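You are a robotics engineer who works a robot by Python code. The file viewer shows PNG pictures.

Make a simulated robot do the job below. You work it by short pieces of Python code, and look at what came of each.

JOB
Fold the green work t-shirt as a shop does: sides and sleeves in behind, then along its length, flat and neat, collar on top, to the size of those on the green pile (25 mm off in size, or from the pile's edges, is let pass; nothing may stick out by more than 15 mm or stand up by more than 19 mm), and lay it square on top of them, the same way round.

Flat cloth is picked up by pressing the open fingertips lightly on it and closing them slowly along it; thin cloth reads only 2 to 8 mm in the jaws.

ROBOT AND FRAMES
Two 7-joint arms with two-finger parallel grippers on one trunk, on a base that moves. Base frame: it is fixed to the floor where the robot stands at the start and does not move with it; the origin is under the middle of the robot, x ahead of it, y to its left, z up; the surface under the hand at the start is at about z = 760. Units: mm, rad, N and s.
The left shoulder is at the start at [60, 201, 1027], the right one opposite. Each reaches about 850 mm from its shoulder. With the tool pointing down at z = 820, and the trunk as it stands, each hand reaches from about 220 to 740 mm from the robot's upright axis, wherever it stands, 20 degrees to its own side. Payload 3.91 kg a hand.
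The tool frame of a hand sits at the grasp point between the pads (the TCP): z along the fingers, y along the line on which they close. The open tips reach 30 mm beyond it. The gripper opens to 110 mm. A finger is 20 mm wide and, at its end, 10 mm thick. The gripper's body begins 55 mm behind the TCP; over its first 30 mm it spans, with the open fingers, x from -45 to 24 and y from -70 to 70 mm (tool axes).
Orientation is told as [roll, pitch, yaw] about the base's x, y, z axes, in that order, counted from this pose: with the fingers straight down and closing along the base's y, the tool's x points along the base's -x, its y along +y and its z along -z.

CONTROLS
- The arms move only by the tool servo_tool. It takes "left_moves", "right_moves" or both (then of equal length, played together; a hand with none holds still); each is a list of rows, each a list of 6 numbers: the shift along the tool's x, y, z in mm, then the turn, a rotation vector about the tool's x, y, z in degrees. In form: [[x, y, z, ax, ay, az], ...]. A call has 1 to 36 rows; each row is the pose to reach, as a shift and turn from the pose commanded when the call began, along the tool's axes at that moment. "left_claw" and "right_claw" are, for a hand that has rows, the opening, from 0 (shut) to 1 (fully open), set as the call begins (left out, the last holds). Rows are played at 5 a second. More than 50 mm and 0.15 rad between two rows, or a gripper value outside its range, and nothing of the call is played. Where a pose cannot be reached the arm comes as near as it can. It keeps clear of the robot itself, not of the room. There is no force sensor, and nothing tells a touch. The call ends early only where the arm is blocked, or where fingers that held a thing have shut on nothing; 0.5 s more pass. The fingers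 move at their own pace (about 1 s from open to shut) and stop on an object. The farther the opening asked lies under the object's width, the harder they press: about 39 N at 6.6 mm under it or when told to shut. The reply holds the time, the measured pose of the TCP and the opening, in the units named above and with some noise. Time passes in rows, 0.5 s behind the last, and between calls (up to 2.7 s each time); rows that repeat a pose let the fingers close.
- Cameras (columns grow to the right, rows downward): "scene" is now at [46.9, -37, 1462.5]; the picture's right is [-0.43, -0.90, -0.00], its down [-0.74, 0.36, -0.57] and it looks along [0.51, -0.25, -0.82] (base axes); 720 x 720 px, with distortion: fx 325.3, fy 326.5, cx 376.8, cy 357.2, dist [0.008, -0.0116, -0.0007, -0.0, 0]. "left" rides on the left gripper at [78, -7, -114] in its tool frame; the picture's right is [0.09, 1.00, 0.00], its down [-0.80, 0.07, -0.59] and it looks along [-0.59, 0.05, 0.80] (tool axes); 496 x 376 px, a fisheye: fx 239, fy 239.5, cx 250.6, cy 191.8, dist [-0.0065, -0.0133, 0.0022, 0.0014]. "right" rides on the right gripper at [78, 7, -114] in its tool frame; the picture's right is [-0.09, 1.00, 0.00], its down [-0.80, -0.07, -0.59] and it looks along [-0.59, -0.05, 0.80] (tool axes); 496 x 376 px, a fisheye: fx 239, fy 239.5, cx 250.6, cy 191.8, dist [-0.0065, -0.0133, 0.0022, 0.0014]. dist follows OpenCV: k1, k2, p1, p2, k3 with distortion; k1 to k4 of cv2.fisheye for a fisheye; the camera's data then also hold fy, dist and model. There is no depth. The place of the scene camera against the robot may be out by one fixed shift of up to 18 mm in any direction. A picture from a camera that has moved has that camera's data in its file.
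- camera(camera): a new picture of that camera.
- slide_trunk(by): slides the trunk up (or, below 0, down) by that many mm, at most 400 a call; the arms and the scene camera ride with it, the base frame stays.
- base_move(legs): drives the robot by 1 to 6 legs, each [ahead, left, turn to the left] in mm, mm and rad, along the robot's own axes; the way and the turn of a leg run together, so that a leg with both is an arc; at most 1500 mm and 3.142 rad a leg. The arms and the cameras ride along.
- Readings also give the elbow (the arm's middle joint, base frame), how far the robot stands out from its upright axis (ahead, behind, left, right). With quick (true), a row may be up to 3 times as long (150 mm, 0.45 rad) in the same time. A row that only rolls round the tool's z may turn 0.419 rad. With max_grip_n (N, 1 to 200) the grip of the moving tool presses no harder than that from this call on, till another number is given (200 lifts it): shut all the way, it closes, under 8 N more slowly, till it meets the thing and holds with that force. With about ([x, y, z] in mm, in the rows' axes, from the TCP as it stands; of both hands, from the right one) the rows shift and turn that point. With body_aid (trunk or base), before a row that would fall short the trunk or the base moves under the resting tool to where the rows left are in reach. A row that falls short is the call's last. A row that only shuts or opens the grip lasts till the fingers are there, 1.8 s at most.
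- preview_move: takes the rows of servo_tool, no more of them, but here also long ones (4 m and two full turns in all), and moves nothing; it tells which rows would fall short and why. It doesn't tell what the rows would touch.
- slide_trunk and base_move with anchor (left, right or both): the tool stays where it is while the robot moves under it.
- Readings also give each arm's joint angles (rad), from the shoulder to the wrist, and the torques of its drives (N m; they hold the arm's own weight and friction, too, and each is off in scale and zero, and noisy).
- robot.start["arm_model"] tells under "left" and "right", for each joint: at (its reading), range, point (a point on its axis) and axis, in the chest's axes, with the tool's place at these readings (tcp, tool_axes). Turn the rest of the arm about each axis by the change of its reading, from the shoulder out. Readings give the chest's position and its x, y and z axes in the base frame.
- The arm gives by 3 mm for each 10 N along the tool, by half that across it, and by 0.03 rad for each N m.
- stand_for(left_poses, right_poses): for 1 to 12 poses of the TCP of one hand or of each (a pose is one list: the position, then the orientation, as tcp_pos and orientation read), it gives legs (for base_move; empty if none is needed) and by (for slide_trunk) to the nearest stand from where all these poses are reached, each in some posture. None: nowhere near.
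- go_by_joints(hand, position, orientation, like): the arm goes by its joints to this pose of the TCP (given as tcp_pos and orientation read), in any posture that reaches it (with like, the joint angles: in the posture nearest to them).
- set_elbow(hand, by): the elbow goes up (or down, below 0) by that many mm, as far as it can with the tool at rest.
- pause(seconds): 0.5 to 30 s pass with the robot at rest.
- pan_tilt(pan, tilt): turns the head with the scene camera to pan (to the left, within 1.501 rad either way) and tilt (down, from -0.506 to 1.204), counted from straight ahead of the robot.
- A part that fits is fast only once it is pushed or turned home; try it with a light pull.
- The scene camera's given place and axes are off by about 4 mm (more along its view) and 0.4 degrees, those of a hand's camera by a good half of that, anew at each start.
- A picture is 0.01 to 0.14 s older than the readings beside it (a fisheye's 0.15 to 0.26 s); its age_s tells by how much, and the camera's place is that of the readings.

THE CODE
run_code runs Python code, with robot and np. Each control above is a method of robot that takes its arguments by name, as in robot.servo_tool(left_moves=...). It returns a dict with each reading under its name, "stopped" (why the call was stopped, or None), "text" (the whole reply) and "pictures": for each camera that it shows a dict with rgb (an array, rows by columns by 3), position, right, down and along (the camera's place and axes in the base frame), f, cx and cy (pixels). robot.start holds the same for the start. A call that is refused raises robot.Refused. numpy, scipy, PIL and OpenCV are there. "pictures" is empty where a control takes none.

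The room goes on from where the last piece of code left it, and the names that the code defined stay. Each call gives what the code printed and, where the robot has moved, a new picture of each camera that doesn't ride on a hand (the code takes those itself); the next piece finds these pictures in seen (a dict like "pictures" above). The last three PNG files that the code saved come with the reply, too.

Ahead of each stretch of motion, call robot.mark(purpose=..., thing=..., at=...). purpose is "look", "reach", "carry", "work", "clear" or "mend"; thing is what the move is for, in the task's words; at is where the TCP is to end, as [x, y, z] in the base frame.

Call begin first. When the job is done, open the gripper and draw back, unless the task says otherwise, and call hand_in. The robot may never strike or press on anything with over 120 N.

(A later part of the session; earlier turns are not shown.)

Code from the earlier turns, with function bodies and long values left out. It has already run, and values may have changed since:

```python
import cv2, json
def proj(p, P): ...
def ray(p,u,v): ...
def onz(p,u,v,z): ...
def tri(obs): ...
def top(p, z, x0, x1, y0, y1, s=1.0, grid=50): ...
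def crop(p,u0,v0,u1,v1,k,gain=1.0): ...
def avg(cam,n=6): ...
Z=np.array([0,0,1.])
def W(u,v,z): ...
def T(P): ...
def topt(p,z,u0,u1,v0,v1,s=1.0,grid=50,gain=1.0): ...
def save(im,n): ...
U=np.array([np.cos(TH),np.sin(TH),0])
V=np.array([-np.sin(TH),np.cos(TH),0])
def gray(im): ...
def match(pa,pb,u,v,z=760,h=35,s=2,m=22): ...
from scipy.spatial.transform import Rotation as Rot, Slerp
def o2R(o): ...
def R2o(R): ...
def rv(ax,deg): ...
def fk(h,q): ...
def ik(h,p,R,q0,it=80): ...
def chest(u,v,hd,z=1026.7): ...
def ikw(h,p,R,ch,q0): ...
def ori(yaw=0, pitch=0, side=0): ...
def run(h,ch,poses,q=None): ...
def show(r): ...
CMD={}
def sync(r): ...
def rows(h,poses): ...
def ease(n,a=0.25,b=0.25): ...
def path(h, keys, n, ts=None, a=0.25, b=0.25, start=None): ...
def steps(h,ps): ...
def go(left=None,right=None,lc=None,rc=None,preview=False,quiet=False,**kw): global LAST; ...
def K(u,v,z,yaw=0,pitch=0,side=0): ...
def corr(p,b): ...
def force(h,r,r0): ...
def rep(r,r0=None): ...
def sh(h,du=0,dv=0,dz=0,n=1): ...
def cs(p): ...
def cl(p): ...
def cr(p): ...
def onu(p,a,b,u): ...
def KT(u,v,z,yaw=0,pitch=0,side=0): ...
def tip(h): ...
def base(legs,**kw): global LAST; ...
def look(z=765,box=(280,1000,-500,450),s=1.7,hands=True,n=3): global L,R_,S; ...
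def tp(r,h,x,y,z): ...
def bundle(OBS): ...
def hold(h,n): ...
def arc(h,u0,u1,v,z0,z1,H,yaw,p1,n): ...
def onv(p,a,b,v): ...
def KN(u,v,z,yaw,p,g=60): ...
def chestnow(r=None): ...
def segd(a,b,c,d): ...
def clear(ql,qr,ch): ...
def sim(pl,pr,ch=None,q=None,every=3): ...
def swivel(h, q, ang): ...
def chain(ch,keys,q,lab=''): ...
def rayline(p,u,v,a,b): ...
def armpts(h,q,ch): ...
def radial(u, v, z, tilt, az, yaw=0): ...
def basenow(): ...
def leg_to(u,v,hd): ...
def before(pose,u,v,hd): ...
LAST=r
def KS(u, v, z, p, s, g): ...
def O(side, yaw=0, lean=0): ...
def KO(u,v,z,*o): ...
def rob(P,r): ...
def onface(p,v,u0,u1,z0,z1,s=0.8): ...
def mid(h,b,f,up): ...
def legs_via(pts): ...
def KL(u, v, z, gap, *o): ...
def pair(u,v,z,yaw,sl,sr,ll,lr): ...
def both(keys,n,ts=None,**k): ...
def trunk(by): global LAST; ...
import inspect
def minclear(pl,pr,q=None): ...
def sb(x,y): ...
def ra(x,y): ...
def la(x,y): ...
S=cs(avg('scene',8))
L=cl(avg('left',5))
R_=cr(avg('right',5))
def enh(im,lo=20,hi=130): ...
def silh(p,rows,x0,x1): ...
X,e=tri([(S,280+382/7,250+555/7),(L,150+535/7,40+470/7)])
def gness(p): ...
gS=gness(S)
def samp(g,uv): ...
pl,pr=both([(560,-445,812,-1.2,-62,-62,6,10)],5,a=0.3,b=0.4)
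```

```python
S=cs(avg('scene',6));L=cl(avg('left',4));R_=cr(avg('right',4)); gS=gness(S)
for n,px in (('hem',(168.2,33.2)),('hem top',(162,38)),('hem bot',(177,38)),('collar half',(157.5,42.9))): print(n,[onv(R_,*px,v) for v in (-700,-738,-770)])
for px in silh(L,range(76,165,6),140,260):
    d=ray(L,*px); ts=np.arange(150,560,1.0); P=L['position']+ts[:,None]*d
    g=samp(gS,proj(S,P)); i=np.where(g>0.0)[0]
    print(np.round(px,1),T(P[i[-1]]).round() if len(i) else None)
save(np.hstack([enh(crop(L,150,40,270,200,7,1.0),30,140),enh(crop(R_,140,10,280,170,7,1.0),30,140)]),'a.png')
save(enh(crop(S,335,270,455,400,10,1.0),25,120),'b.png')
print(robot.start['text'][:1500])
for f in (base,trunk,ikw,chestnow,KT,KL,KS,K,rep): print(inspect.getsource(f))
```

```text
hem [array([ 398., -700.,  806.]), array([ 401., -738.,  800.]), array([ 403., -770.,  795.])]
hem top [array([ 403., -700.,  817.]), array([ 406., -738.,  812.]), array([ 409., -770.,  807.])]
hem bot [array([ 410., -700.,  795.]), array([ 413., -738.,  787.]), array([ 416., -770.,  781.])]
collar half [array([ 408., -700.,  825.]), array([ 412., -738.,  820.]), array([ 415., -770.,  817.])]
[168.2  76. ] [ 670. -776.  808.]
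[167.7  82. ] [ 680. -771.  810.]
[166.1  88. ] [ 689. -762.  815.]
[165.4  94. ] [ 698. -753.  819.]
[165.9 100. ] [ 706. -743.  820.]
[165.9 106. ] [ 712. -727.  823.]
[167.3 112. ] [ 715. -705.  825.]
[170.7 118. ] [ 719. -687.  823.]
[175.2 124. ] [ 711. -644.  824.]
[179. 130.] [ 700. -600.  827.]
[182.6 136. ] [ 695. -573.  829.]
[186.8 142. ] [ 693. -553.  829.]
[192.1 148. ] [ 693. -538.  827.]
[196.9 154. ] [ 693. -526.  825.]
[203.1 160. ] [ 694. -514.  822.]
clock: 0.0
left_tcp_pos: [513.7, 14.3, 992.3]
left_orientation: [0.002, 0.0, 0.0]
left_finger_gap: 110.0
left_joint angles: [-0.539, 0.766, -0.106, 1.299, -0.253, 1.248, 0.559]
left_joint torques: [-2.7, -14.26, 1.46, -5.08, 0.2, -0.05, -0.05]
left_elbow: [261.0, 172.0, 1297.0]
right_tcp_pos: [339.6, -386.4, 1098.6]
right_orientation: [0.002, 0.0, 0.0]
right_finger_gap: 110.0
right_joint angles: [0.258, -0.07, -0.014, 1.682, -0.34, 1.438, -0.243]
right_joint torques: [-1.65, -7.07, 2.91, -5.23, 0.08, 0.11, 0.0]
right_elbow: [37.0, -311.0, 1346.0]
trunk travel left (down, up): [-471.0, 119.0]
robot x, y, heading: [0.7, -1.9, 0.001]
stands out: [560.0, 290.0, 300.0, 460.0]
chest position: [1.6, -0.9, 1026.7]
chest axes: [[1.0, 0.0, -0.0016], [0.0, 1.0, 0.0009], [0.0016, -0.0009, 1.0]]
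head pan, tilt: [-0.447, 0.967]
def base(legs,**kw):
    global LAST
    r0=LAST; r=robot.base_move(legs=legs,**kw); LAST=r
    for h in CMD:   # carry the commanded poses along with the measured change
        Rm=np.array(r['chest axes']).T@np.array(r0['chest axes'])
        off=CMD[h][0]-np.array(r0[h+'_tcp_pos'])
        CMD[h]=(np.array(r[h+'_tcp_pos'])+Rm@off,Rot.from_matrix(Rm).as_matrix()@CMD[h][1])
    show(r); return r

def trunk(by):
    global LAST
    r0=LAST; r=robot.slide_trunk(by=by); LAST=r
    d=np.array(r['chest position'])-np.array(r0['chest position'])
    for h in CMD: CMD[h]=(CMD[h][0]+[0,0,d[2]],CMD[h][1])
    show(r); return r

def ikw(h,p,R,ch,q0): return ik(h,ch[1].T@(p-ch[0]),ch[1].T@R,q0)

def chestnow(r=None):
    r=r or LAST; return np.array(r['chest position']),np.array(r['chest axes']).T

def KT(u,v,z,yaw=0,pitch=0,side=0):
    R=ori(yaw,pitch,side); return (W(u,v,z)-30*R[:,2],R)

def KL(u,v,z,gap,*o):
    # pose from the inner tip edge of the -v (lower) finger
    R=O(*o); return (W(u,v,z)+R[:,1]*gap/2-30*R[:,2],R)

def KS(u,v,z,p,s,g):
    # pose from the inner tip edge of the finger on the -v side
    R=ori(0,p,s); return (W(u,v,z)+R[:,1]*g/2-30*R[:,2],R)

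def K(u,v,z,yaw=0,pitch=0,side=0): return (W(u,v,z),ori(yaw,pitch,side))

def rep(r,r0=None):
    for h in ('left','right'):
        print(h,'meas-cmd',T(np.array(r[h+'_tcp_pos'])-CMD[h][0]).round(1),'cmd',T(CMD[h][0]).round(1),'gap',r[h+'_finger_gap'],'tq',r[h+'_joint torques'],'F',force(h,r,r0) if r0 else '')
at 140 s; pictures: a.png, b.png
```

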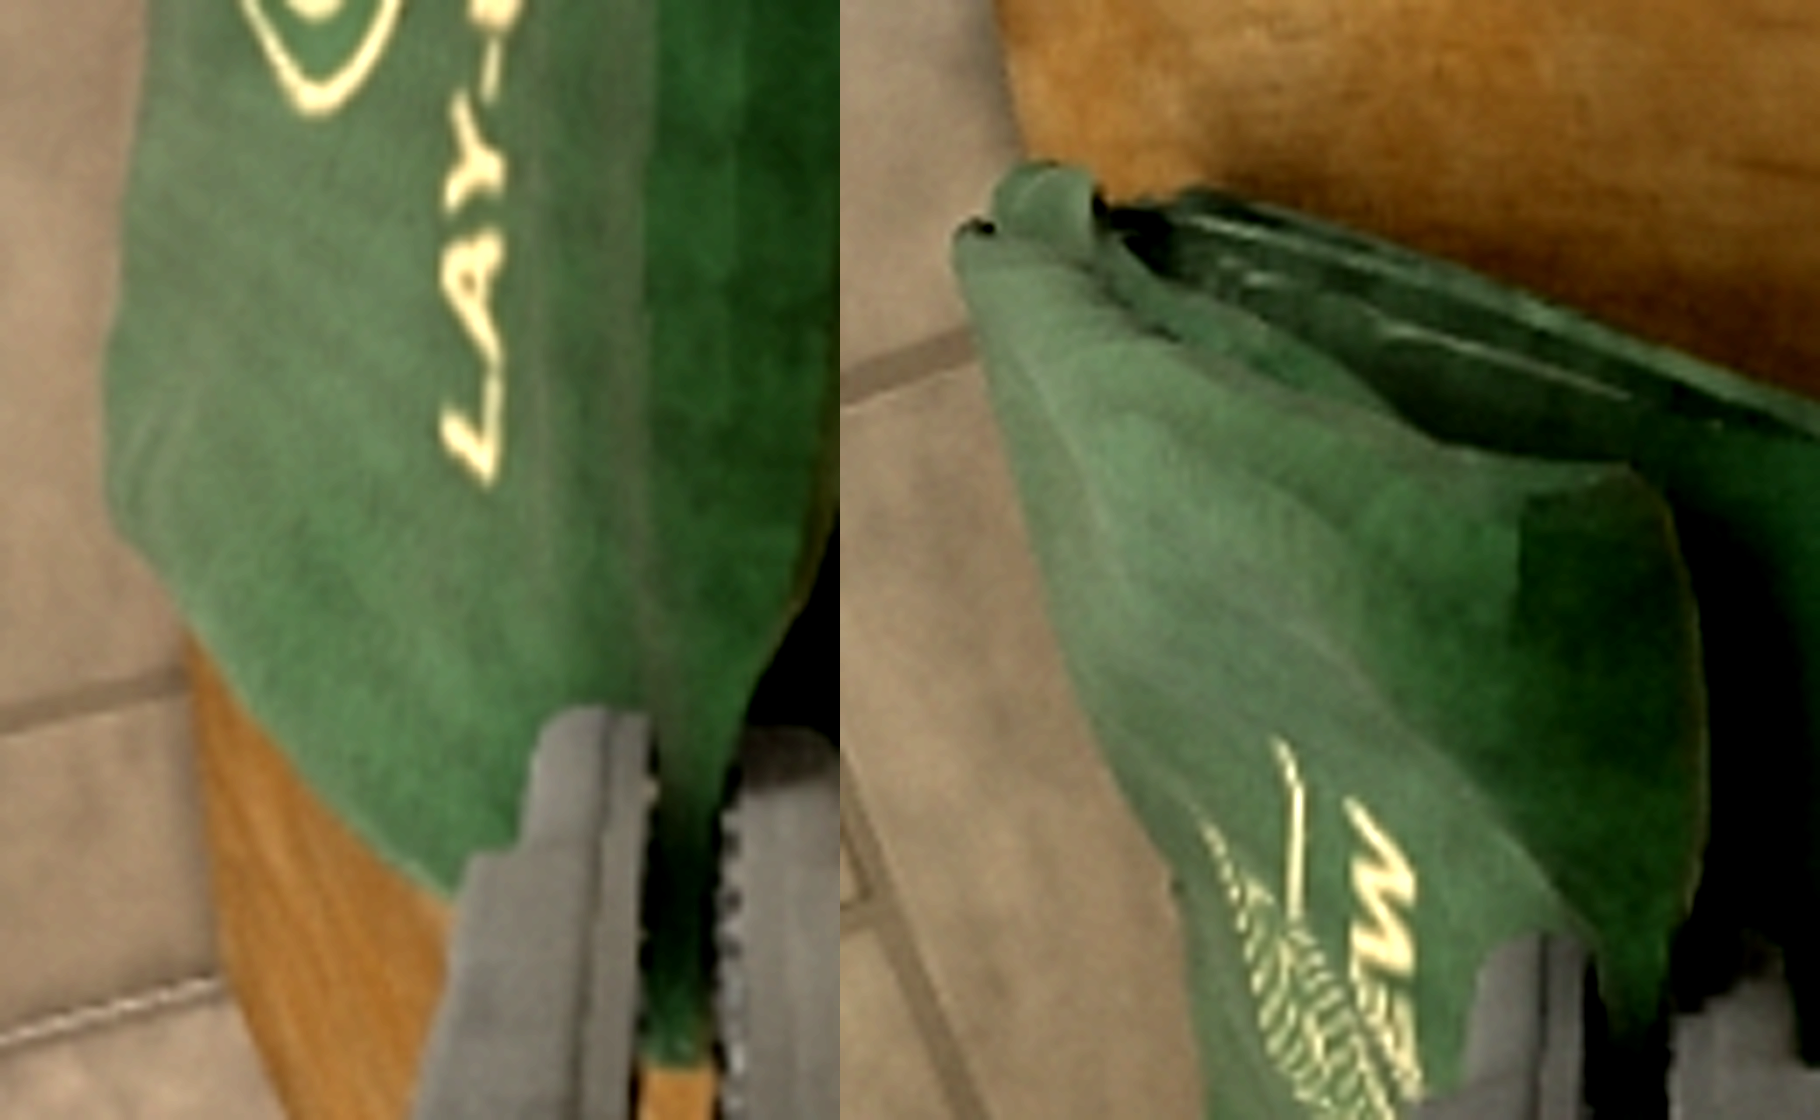

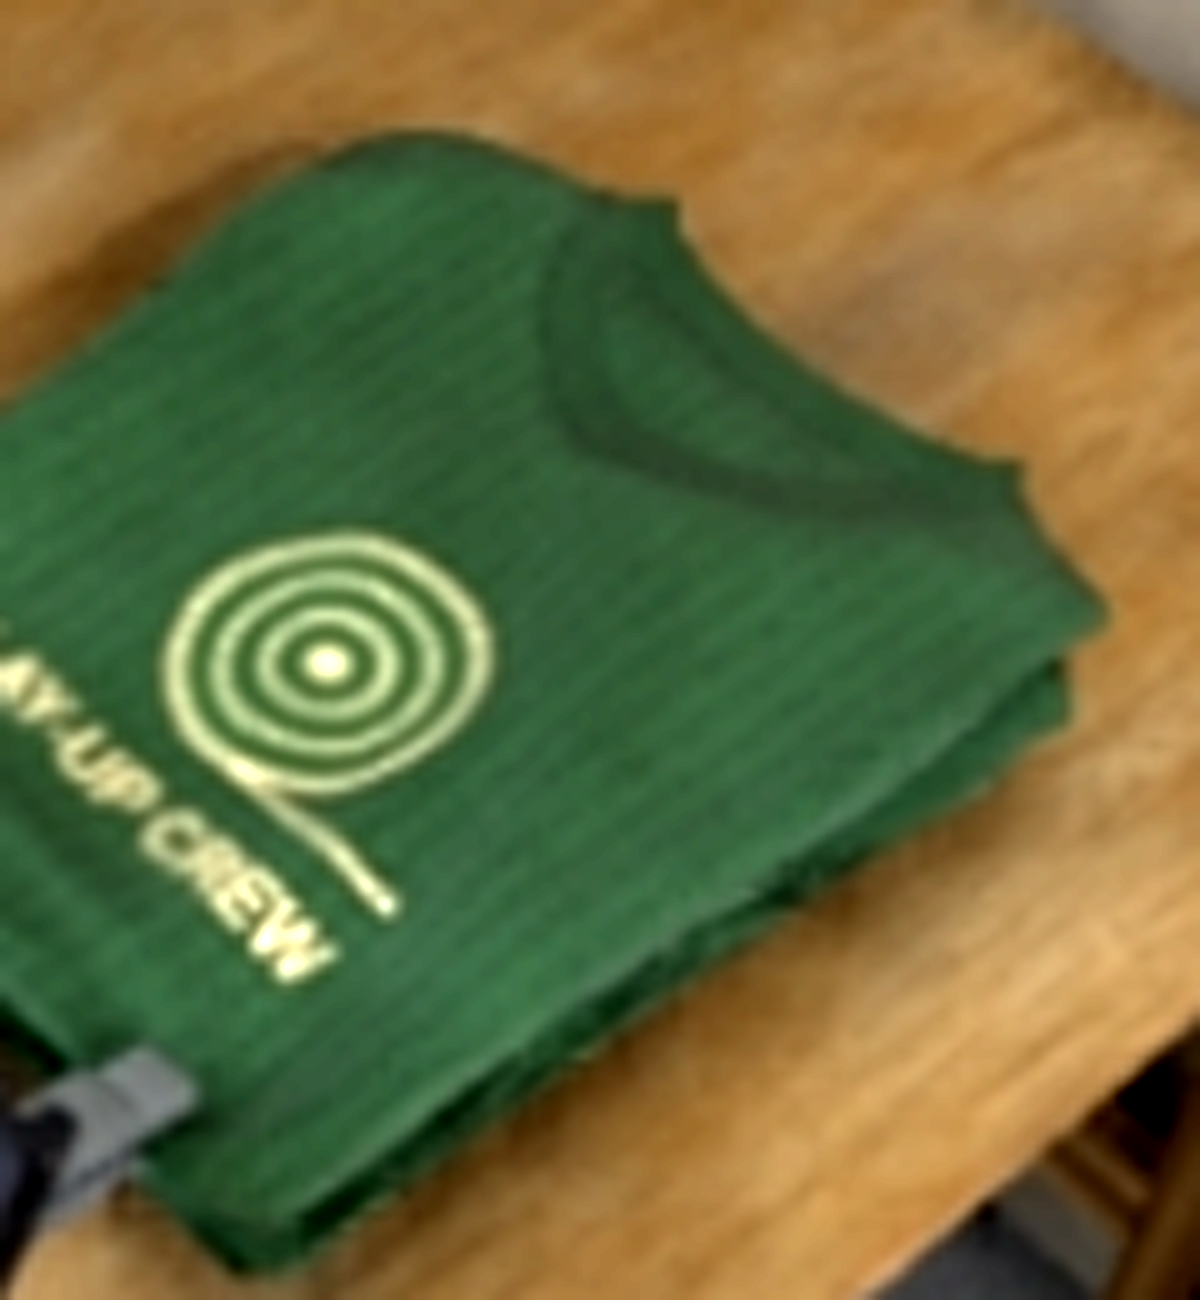

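```python
ch0=chestnow()
def chest_at(du=0,dv=0,dh=0,dz=0):
    Rz=Rot.from_euler('z',dh,degrees=True).as_matrix()
    return (ch0[0]+du*U+dv*V+dz*Z,Rz@ch0[1])
for px in ((203,680),(240,590),(330,490),(400,497),(470,528)):
    for z in (950,):
        P=onz(S,*px,z); print(px,T(P).round(),(ch0[1].T@(P-ch0[0])).round())
for px in ((633,336),(530,460),(480,497)):
    print('cab',T(onz(S,*px,980)).round())
def reach(h,pose,ch,q0=None):
    best=None
    for q in ([q0] if q0 is not None else [])+[LAST[h+'_joint angles'],[0,1.2,0,0.6,0,0.9,0.3] if h=='left' else [0,1.2,0,0.6,0,0.9,-0.3]]:
        qq,e=ikw(h,*pose,ch,np.array(q,float))
        if best is None or e<best[1]-0.5: best=(qq,e)
    return best
for dh in (0,-12,-22):
  for dz in (0,-110):
    ch=chest_at(dh=dh,dz=dz); row=[]
    for side,lean in ((-60,0),(-45,0),(-45,20),(-30,20),(-30,0),(0,0)):
        q,e=reach('left',KO(730,-700,805,side,0,lean),ch); row.append((side,lean,round(e),round(q[3],2)))
    print(dh,dz,row)
```

```text
(203, 680) [151.  60. 950.] [-133.  230. -189.]
(240, 590) [212. -31. 950.] [ -23.  234. -189.]
(330, 490) [ 241. -228.  950.] [ 159.  154. -189.]
(400, 497) [ 148. -318.  950.] [ 186.   27. -189.]
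(470, 528) [  31. -376.  950.] [ 174. -103. -189.]
cab [  45. -977.  980.]
cab [  34. -540.  980.]
cab [  54. -418.  980.]
0 0 [(-60, 0, 12, np.float64(0.08)), (-45, 0, 18, np.float64(0.08)), (-45, 20, 0, np.float64(0.56)), (-30, 20, 0, np.float64(0.15)), (-30, 0, 35, np.float64(0.08)), (0, 0, 90, np.float64(0.08))]
0 -110 [(-60, 0, 0, np.float64(0.4)), (-45, 0, 3, np.float64(0.08)), (-45, 20, 0, np.float64(0.77)), (-30, 20, 0, np.float64(0.45)), (-30, 0, 25, np.float64(0.08)), (0, 0, 84, np.float64(0.08))]
-12 0 [(-60, 0, 0, np.float64(0.44)), (-45, 0, 0, np.float64(0.34)), (-45, 20, 0, np.float64(0.86)), (-30, 20, 0, np.float64(0.69)), (-30, 0, 9, np.float64(0.08)), (0, 0, 63, np.float64(0.08))]
-12 -110 [(-60, 0, 0, np.float64(0.74)), (-45, 0, 0, np.float64(0.6)), (-45, 20, 0, np.float64(1.02)), (-30, 20, 0, np.float64(0.82)), (-30, 0, 0, np.float64(0.11)), (0, 0, 57, np.float64(0.08))]
-22 0 [(-60, 0, 0, np.float64(0.65)), (-45, 0, 0, np.float64(0.6)), (-45, 20, 0, np.float64(1.02)), (-30, 20, 0, np.float64(0.88)), (-30, 0, 0, np.float64(0.36)), (0, 0, 44, np.float64(0.08))]
-22 -110 [(-60, 0, 0, np.float64(0.89)), (-45, 0, 0, np.float64(0.79)), (-45, 20, 0, np.float64(1.16)), (-30, 20, 0, np.float64(1.0)), (-30, 0, 0, np.float64(0.54)), (0, 0, 39, np.float64(0.08))]
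at 140 s; pictures: none, as the robot has not moved
```

```python
def OA(az,t,rho):
    a,t,r=np.radians([az,t,rho])
    f=np.cos(a)*U+np.sin(a)*V; l=-np.sin(a)*U+np.cos(a)*V
    z=np.sin(t)*f-np.cos(t)*Z; x0=-(np.cos(t)*f+np.sin(t)*Z)
    x=np.cos(r)*x0+np.sin(r)*l
    return np.column_stack([x,np.cross(z,x),z])
def KA(u,v,z,az,t,rho):
    R=OA(az,t,rho); return (W(u,v,z)-30*R[:,2],R)
print(np.degrees(Rot.from_matrix(OA(-84,62,-90).T@CMD['left'][1]).as_rotvec()).round(1))
for dh in (0,-12,-20):
  for dz in (0,-110):
    ch=chest_at(dh=dh,dz=dz); row=[]
    for az,t in ((-90,45),(-80,45),(-70,45),(-60,45),(-70,35),(-50,35)):
        q,e=reach('left',KA(745,-700,800,az,t,-180),ch,q0=[0.3,1.3,0,0.6,0,0.7,-1.0]); row.append((az,t,round(e),float(round(q[3],2)),float(round(q[6],1))))
    print(dh,dz,row)
    row=[]
    for az,t,rho in ((-90,0.1,-90),(-90,20,-90),(-70,25,-70),(-90,35,-180)):
        q,e=reach('right',KA(400,-720,795,az,t,rho),ch); row.append((az,t,round(e),float(round(q[3],2)),float(round(q[6],1))))
    print('      R',row)
```

```text
[0.2 0.4 3.4]
0 0 [(-90, 45, 28, 0.08, 1.8), (-80, 45, 13, 0.08, 2.0), (-70, 45, 1, 0.08, -0.7), (-60, 45, 0, 0.35, -0.1), (-70, 35, 17, 0.08, -0.6), (-50, 35, 9, 0.08, 0.0)]
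      R [(-90, 0.1, 2, 0.08, -0.6), (-90, 20, 0, 0.7, -0.2), (-70, 25, 0, 0.95, 0.1), (-90, 35, 0, 0.85, -1.3)]
0 -110 [(-90, 45, 13, 0.08, 2.0), (-80, 45, 0, 0.24, 2.1), (-70, 45, 0, 0.5, -0.4), (-60, 45, 0, 0.62, 0.1), (-70, 35, 5, 0.08, -0.5), (-50, 35, 0, 0.26, 0.1)]
      R [(-90, 0.1, 0, 0.29, -0.6), (-90, 20, 0, 0.8, -0.2), (-70, 25, 0, 1.05, -0.0), (-90, 35, 0, 0.98, -1.4)]
-12 0 [(-90, 45, 3, 0.08, 1.8), (-80, 45, 0, 0.46, 1.7), (-70, 45, 0, 0.64, -0.4), (-60, 45, 0, 0.74, -3.0), (-70, 35, 0, 0.41, -0.4), (-50, 35, 0, 0.57, -3.0)]
      R [(-90, 0.1, 32, 0.08, -0.6), (-90, 20, 2, 0.08, -0.4), (-70, 25, 0, 0.62, -0.2), (-90, 35, 0, 0.48, -1.6)]
-12 -110 [(-90, 45, 0, 0.45, 1.8), (-80, 45, 0, 0.69, 1.8), (-70, 45, 0, 0.83, -0.2), (-60, 45, 0, 0.91, -3.0), (-70, 35, 0, 0.61, -0.3), (-50, 35, 0, 0.72, -3.0)]
      R [(-90, 0.1, 26, 0.08, -0.6), (-90, 20, 0, 0.34, -0.4), (-70, 25, 0, 0.75, -0.2), (-90, 35, 0, 0.67, -1.6)]
-20 0 [(-90, 45, 0, 0.39, 1.6), (-80, 45, 0, 0.65, 1.6), (-70, 45, 0, 0.8, -0.3), (-60, 45, 0, 0.89, -3.0), (-70, 35, 0, 0.63, -0.3), (-50, 35, 0, 0.76, -3.0)]
      R [(-90, 0.1, 52, 0.08, -0.6), (-90, 20, 21, 0.08, -0.5), (-70, 25, 0, 0.25, -0.4), (-90, 35, 5, 0.1, -1.8)]
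-20 -110 [(-90, 45, 0, 0.64, 1.7), (-80, 45, 0, 0.83, 1.7), (-70, 45, 0, 0.96, -0.2), (-60, 45, 0, 1.04, -3.0), (-70, 35, 0, 0.78, -0.2), (-50, 35, 0, 0.89, -3.0)]
      R [(-90, 0.1, 45, 0.08, -0.6), (-90, 20, 12, 0.08, -0.5), (-70, 25, 0, 0.48, -0.3), (-90, 35, 0, 0.36, -1.8)]
at 140 s; pictures: none, as the robot has not moved
```

```python
def shift(p,du=0,dv=0,dz=0): return (p[0]+du*U+dv*V+dz*Z,p[1])
l0,r0=CMD['left'],CMD['right']
l1,r1=shift(l0,0,1,8),shift(r0,0,1,8)
pl=[shift(l0,0,0,z) for z in (0,2,5,8)]; pr=[shift(r0,0,0,z) for z in (0,2,5,8)]
n=22; ts=[0,0.17,0.5,1]
pl+=path('left',[shift(l0,2,42,14),KA(740,-430,885,-80,55,-135),KA(795,-580,925,-72,48,-205)],n,ts,a=0.15,b=0.25,start=l1)
pr+=path('right',[shift(r0,-2,42,14),KA(400,-470,890,-82,45,-88),KA(362,-690,915,-80,25,-80)],n,ts,a=0.15,b=0.25,start=r1)
go(pl,pr,preview=True)
q=sim(pl,pr,every=2)
for s_ in armpts('right',q[1],chestnow()): print(T(s_[0]).round(),T(s_[1]).round(),s_[2])
print([ (T(p[0]+30*p[1][:,2])).round().tolist() for p in pl[3:14]])
```

```text
left 26 max step [24.052  0.154]
right 26 max step [29.286  0.053]
every row is in reach
1 [ 646. -420.  828.] [ 466. -417.  828.] err 0 0 clear 35 (4, 3) [ 1.35  1.32  0.86  1.53  0.49  0.25 -0.76] [-1.22  1.88 -0.26  0.83 -1.08  1.16  0.81]
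3 [ 646. -420.  834.] [ 466. -417.  834.] err 0 0 clear 35 (4, 3) [ 1.35  1.3   0.86  1.54  0.5   0.25 -0.75] [-1.23  1.86 -0.26  0.84 -1.08  1.16  0.8 ]
5 [ 644. -408.  834.] [ 467. -403.  834.] err 0 0 clear 31 (0, 0) [ 1.39  1.29  0.87  1.56  0.49  0.26 -0.76] [-1.25  1.87 -0.25  0.82 -1.06  1.19  0.8 ]
7 [ 645. -382.  838.] [ 465. -377.  838.] err 0 0 clear 19 (0, 0) [ 1.44  1.26  0.86  1.59  0.49  0.29 -0.76] [-1.29  1.88 -0.22  0.81 -1.04  1.23  0.8 ]
9 [ 665. -377.  849.] [ 457. -381.  851.] err 0 0 clear 30 (0, 1) [ 1.4   1.19  0.81  1.56  0.59  0.32 -0.58] [-1.27  1.78 -0.2   0.92 -1.03  1.17  0.79]
11 [ 702. -384.  875.] [ 431. -408.  881.] err 0 0 clear 60 (0, 1) [ 1.27  1.06  0.67  1.47  0.72  0.39 -0.23] [-1.23  1.59 -0.19  1.18 -1.04  1.05  0.79]
13 [ 733. -401.  899.] [ 402. -442.  908.] err 0 0 clear 98 (0, 1) [1.09 0.98 0.48 1.37 0.79 0.47 0.18] [-1.15  1.41 -0.19  1.38 -1.05  0.94  0.75]
15 [ 744. -426.  913.] [ 384. -476.  920.] err 0 0 clear 135 (0, 1) [0.96 0.95 0.38 1.33 0.87 0.46 0.52] [-1.06  1.31 -0.19  1.47 -1.06  0.85  0.7 ]
17 [ 756. -456.  925.] [ 372. -521.  929.] err 0 0 clear 180 (0, 1) [0.82 0.94 0.25 1.26 0.92 0.45 0.88] [-0.94  1.22 -0.19  1.51 -1.05  0.78  0.6 ]
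19 [ 769. -491.  935.] [ 364. -575.  937.] err 0 0 clear 227 (0, 1) [0.65 0.96 0.09 1.15 0.94 0.47 1.31] [-0.78  1.16 -0.16  1.48 -1.02  0.74  0.44]
21 [ 780. -527.  942.] [ 360. -630.  941.] err 0 0 clear 264 (0, 1) [ 0.5   1.02 -0.09  1.    0.93  0.52  1.75] [-0.62  1.14 -0.11  1.38 -0.96  0.75  0.24]
23 [ 786. -551.  945.] [ 360. -665.  942.] err 0 0 clear 282 (0, 1) [ 0.42  1.08 -0.2   0.88  0.92  0.56  2.04] [-0.52  1.15 -0.06  1.29 -0.91  0.77  0.1 ]
25 [ 788. -559.  945.] [ 360. -678.  942.] err 0 0 clear 287 (0, 1) [ 0.4   1.11 -0.24  0.84  0.91  0.58  2.14] [-0.48  1.16 -0.04  1.25 -0.9   0.79  0.06]
[-112. -330. 1140.] [ 109. -515. 1317.] 50
[ 109. -515. 1317.] [ 345. -592. 1128.] 42
[ 345. -592. 1128.] [ 352. -632. 1042.] 40
[ 363. -678. 1037.] [ 364. -606. 1003.] 38
[ 273. -627. 1050.] [ 309. -616. 1075.] 26
[[649.0, -447.0, 820.0], [648.0, -443.0, 820.0], [647.0, -434.0, 820.0], [646.0, -421.0, 822.0], [648.0, -409.0, 824.0], [654.0, -404.0, 827.0], [668.0, -403.0, 835.0], [687.0, -405.0, 846.0], [706.0, -409.0, 859.0], [724.0, -416.0, 871.0], [737.0, -425.0, 882.0]]
at 140 s; pictures: scene
```

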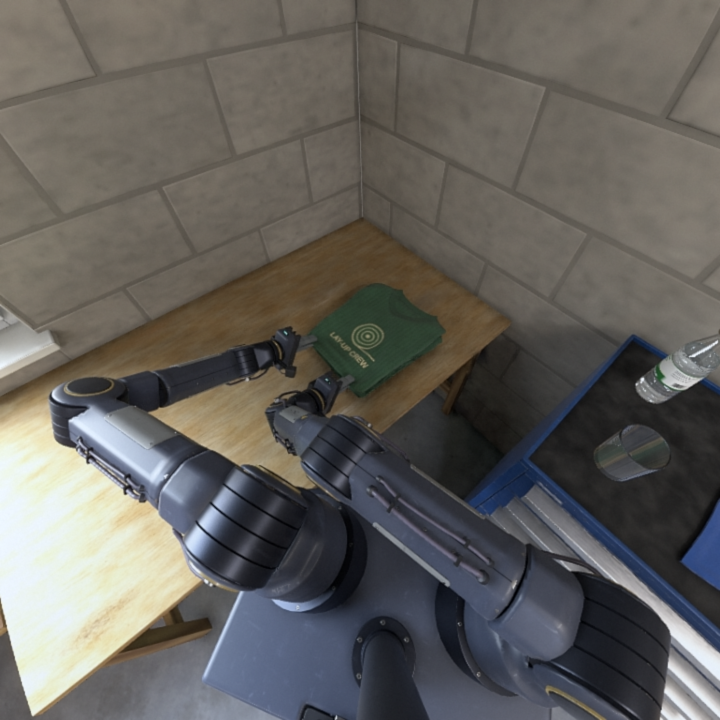

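```python
pl=[shift(l0,0,0,z) for z in (0,2,5,8)]; pr=[shift(r0,0,0,z) for z in (0,2,5,8)]
n=24; ts=[0,0.17,0.48,1]
pl+=path('left',[shift(l0,2,42,15),KA(735,-425,890,-80,55,-133),KA(795,-580,925,-72,48,-205)],n,ts,a=0.15,b=0.25,start=l1)
pr+=path('right',[shift(r0,-2,42,15),KA(405,-440,900,-82,47,-88),KA(362,-690,915,-80,25,-80)],n,ts,a=0.15,b=0.25,start=r1)
print(steps('left',pl),steps('right',pr))
robot.mark(purpose='clear',thing='green work t-shirt',at=pl[-1][0].round().tolist())
r=go(pl,pr,0.33,0.33,max_grip_n=200)
look(z=812,box=(330,780,-880,-330),s=2.6)
save(np.hstack([crop(L,0,0,496,260,2,1.4),crop(R_,0,0,496,260,2,1.4)]),'a.png')
```

```text
(np.float64(22.973722563659624), 0.14402646305039388) (np.float64(31.27428911170754), 0.04600535919975767)
left uvz [ 787.7 -559.5  945.7] z-axis [ 0.23  -0.706 -0.669] y-axis [-0.776 -0.548  0.312] gap 36.1 q [0.403, 1.096, -0.225, 0.85, 0.902, 0.578, 2.133]
right uvz [ 359.4 -678.   943. ] z-axis [ 0.076 -0.418 -0.905] y-axis [ 0.014  0.908 -0.418] gap 36.7 q [-0.483, 1.147, -0.03, 1.267, -0.922, 0.789, 0.073]
base [  21.4 -171.5    0. ] hd -57.97 chest z 1138.6 t 146.3 stopped None
at 146 s; pictures: scene, c.png, a.png
```

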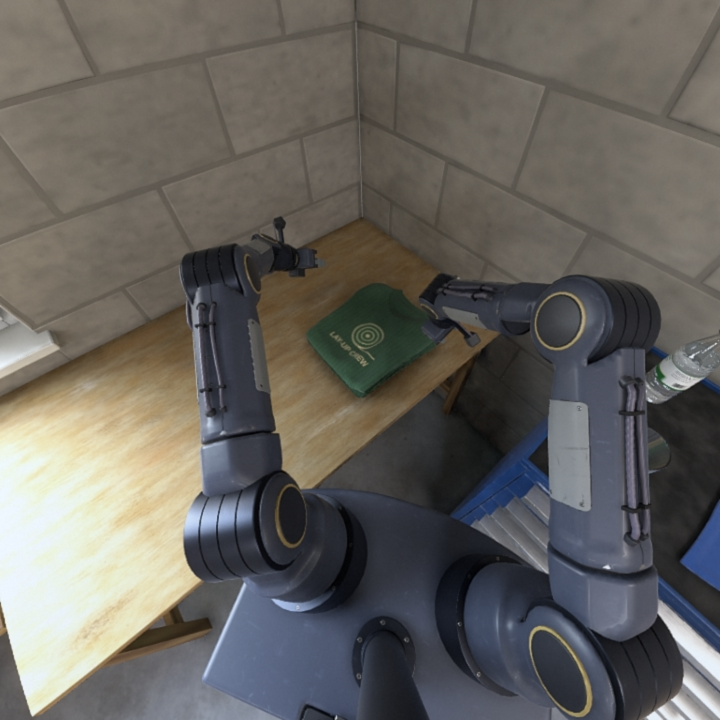

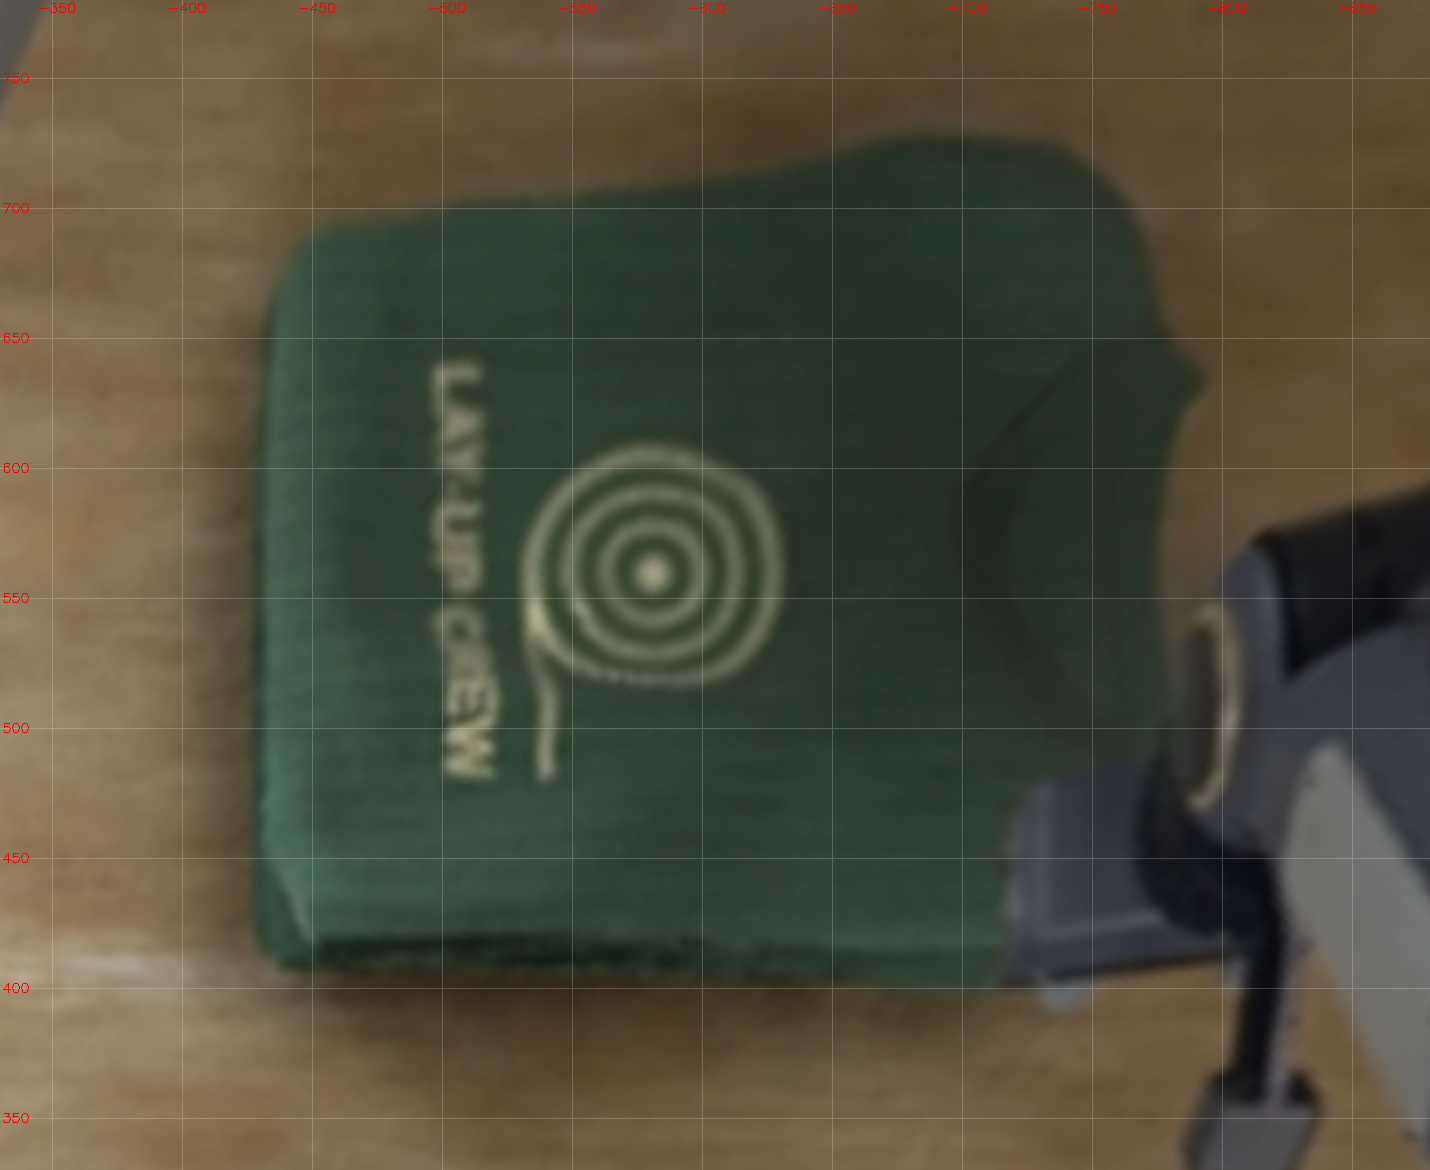

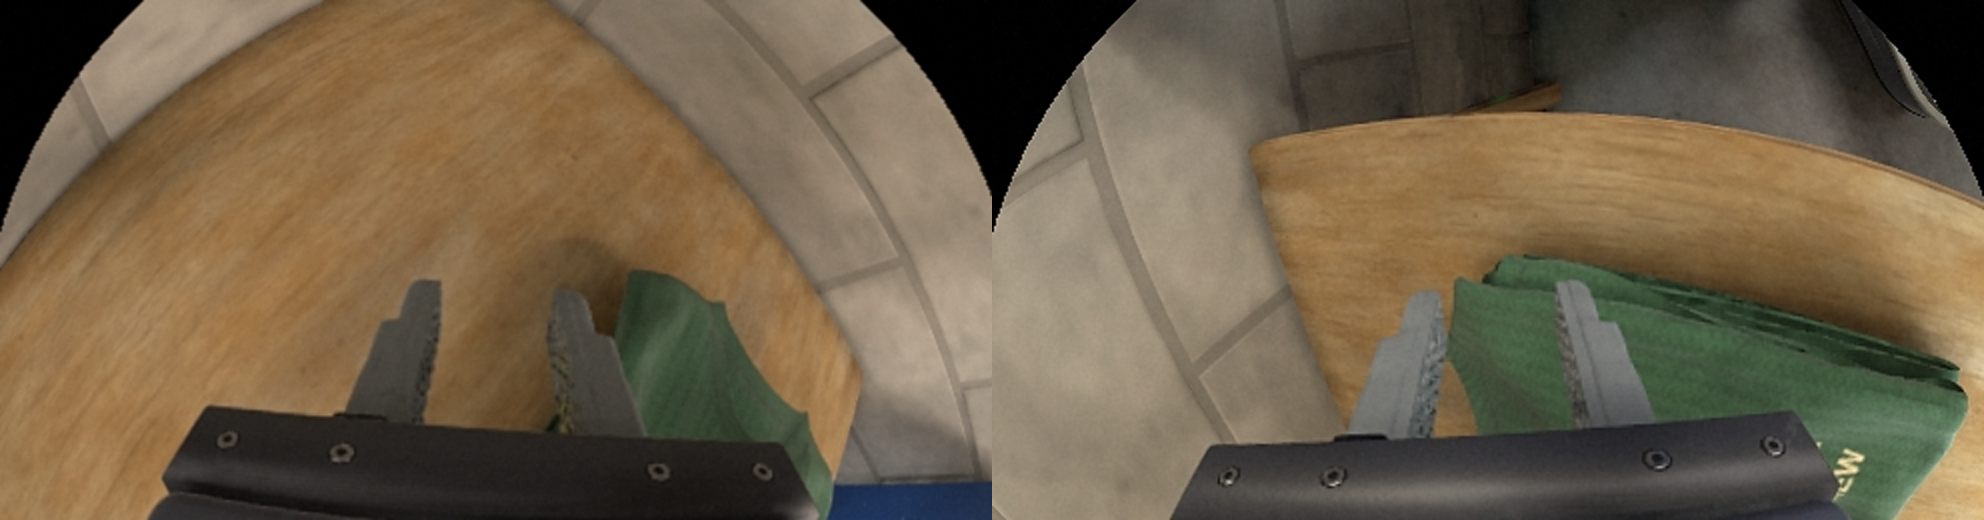

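```python
def corners(p,wy=75):
    P,R=p; out=[]
    for x in (-45,24):
        for y in (-wy,wy):
            for z in (-55,-85,-115): out.append(P+R@[x,y,z])
    return np.array([T(o) for o in out])
def over(p,wy=75):
    # lowest point of the gripper body over the packet, and over the table
    P,R=p; g=np.array([[x,y,z] for x in np.linspace(-45,24,6) for y in np.linspace(-wy,wy,11) for z in (-55,-70,-85,-115)]+[[x,y,z] for x in (65,95) for y in (-25,25) for z in (-100,-130)])
    Q=P+g@R.T; Q=np.c_[Q@U,Q@V,Q[:,2]]
    m=(Q[:,0]>398)&(Q[:,0]<725)&(Q[:,1]<-425)&(Q[:,1]>-795)
    return (round(Q[m,2].min()) if m.any() else None, round(Q[:,2].min()))
print(over(shift(CMD['left'],0,0,-110)),over(shift(CMD['right'],0,0,-110)))
o=over(shift(CMD['left'],0,0,-110))[0]
assert o is None or o>835
robot.mark(purpose='reach',thing='green work t-shirt',at=(CMD['left'][0]-110*Z).round().tolist())
r=trunk(-110)
look(z=812,box=(330,780,-880,-330),s=2.6)
save(np.hstack([crop(L,170,60,470,260,3.2,1.5),crop(R_,170,60,496,260,3.2,1.5)]),'a.png')
```

```text
(856, 818) (854, 849)
left uvz [ 787.5 -558.7  835.9] z-axis [ 0.231 -0.707 -0.668] y-axis [-0.777 -0.548  0.311] gap 36.1 q [0.403, 1.094, -0.225, 0.852, 0.904, 0.578, 2.131]
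right uvz [ 359.6 -677.3  833.4] z-axis [ 0.079 -0.42  -0.904] y-axis [ 0.013  0.907 -0.42 ] gap 36.7 q [-0.475, 1.145, -0.014, 1.267, -0.937, 0.799, 0.08]
base [  21.4 -171.5    0. ] hd -57.97 chest z 1027.7 t 148.1 stopped None
at 148 s; pictures: scene, c.png
```

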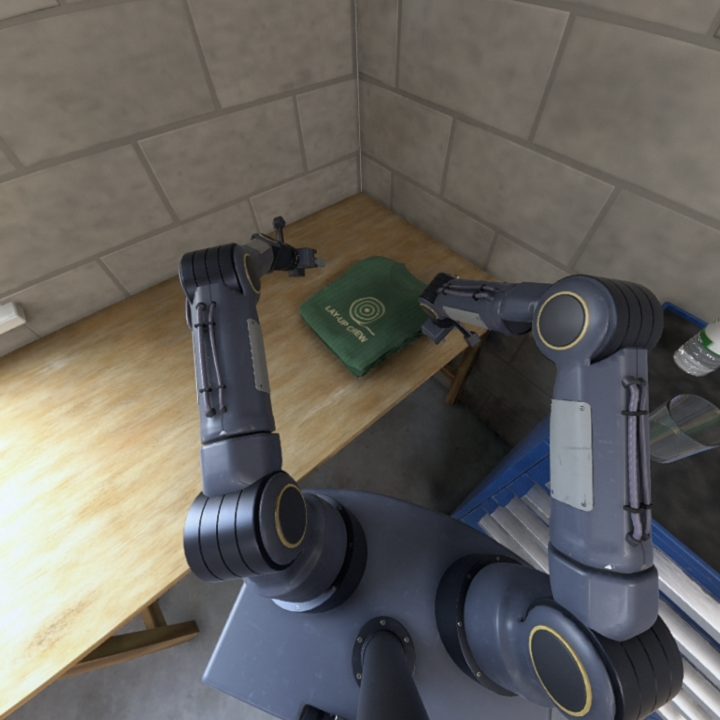

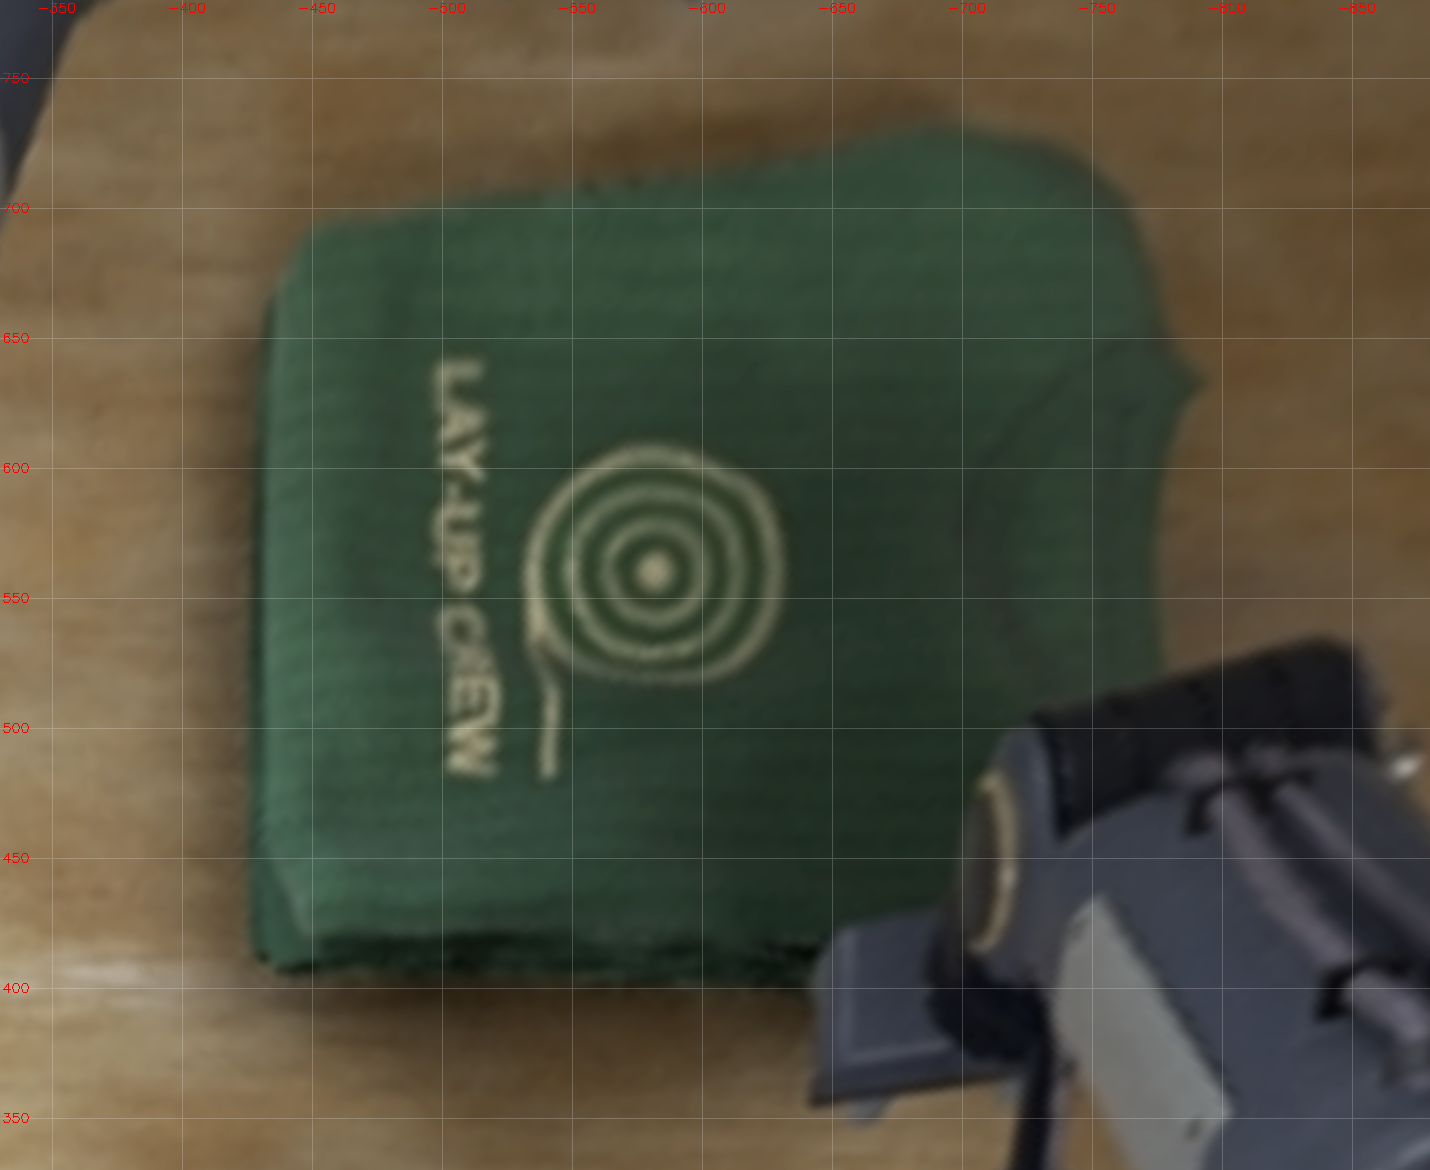

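```python
S=cs(avg('scene',5));L=cl(avg('left',5));R_=cr(avg('right',5))
save(enh(crop(L,220,60,460,260,6,1.0),10,140),'l.png')
save(enh(crop(R_,190,80,496,260,5,1.0),10,140),'r.png')
print(T(L['position']),T(R_['position']))
```

```text
[ 808.21724446 -506.83823419  963.91104092] [ 274.15297752 -626.84487375  929.34834445]
at 148 s; pictures: l.png, r.png
```

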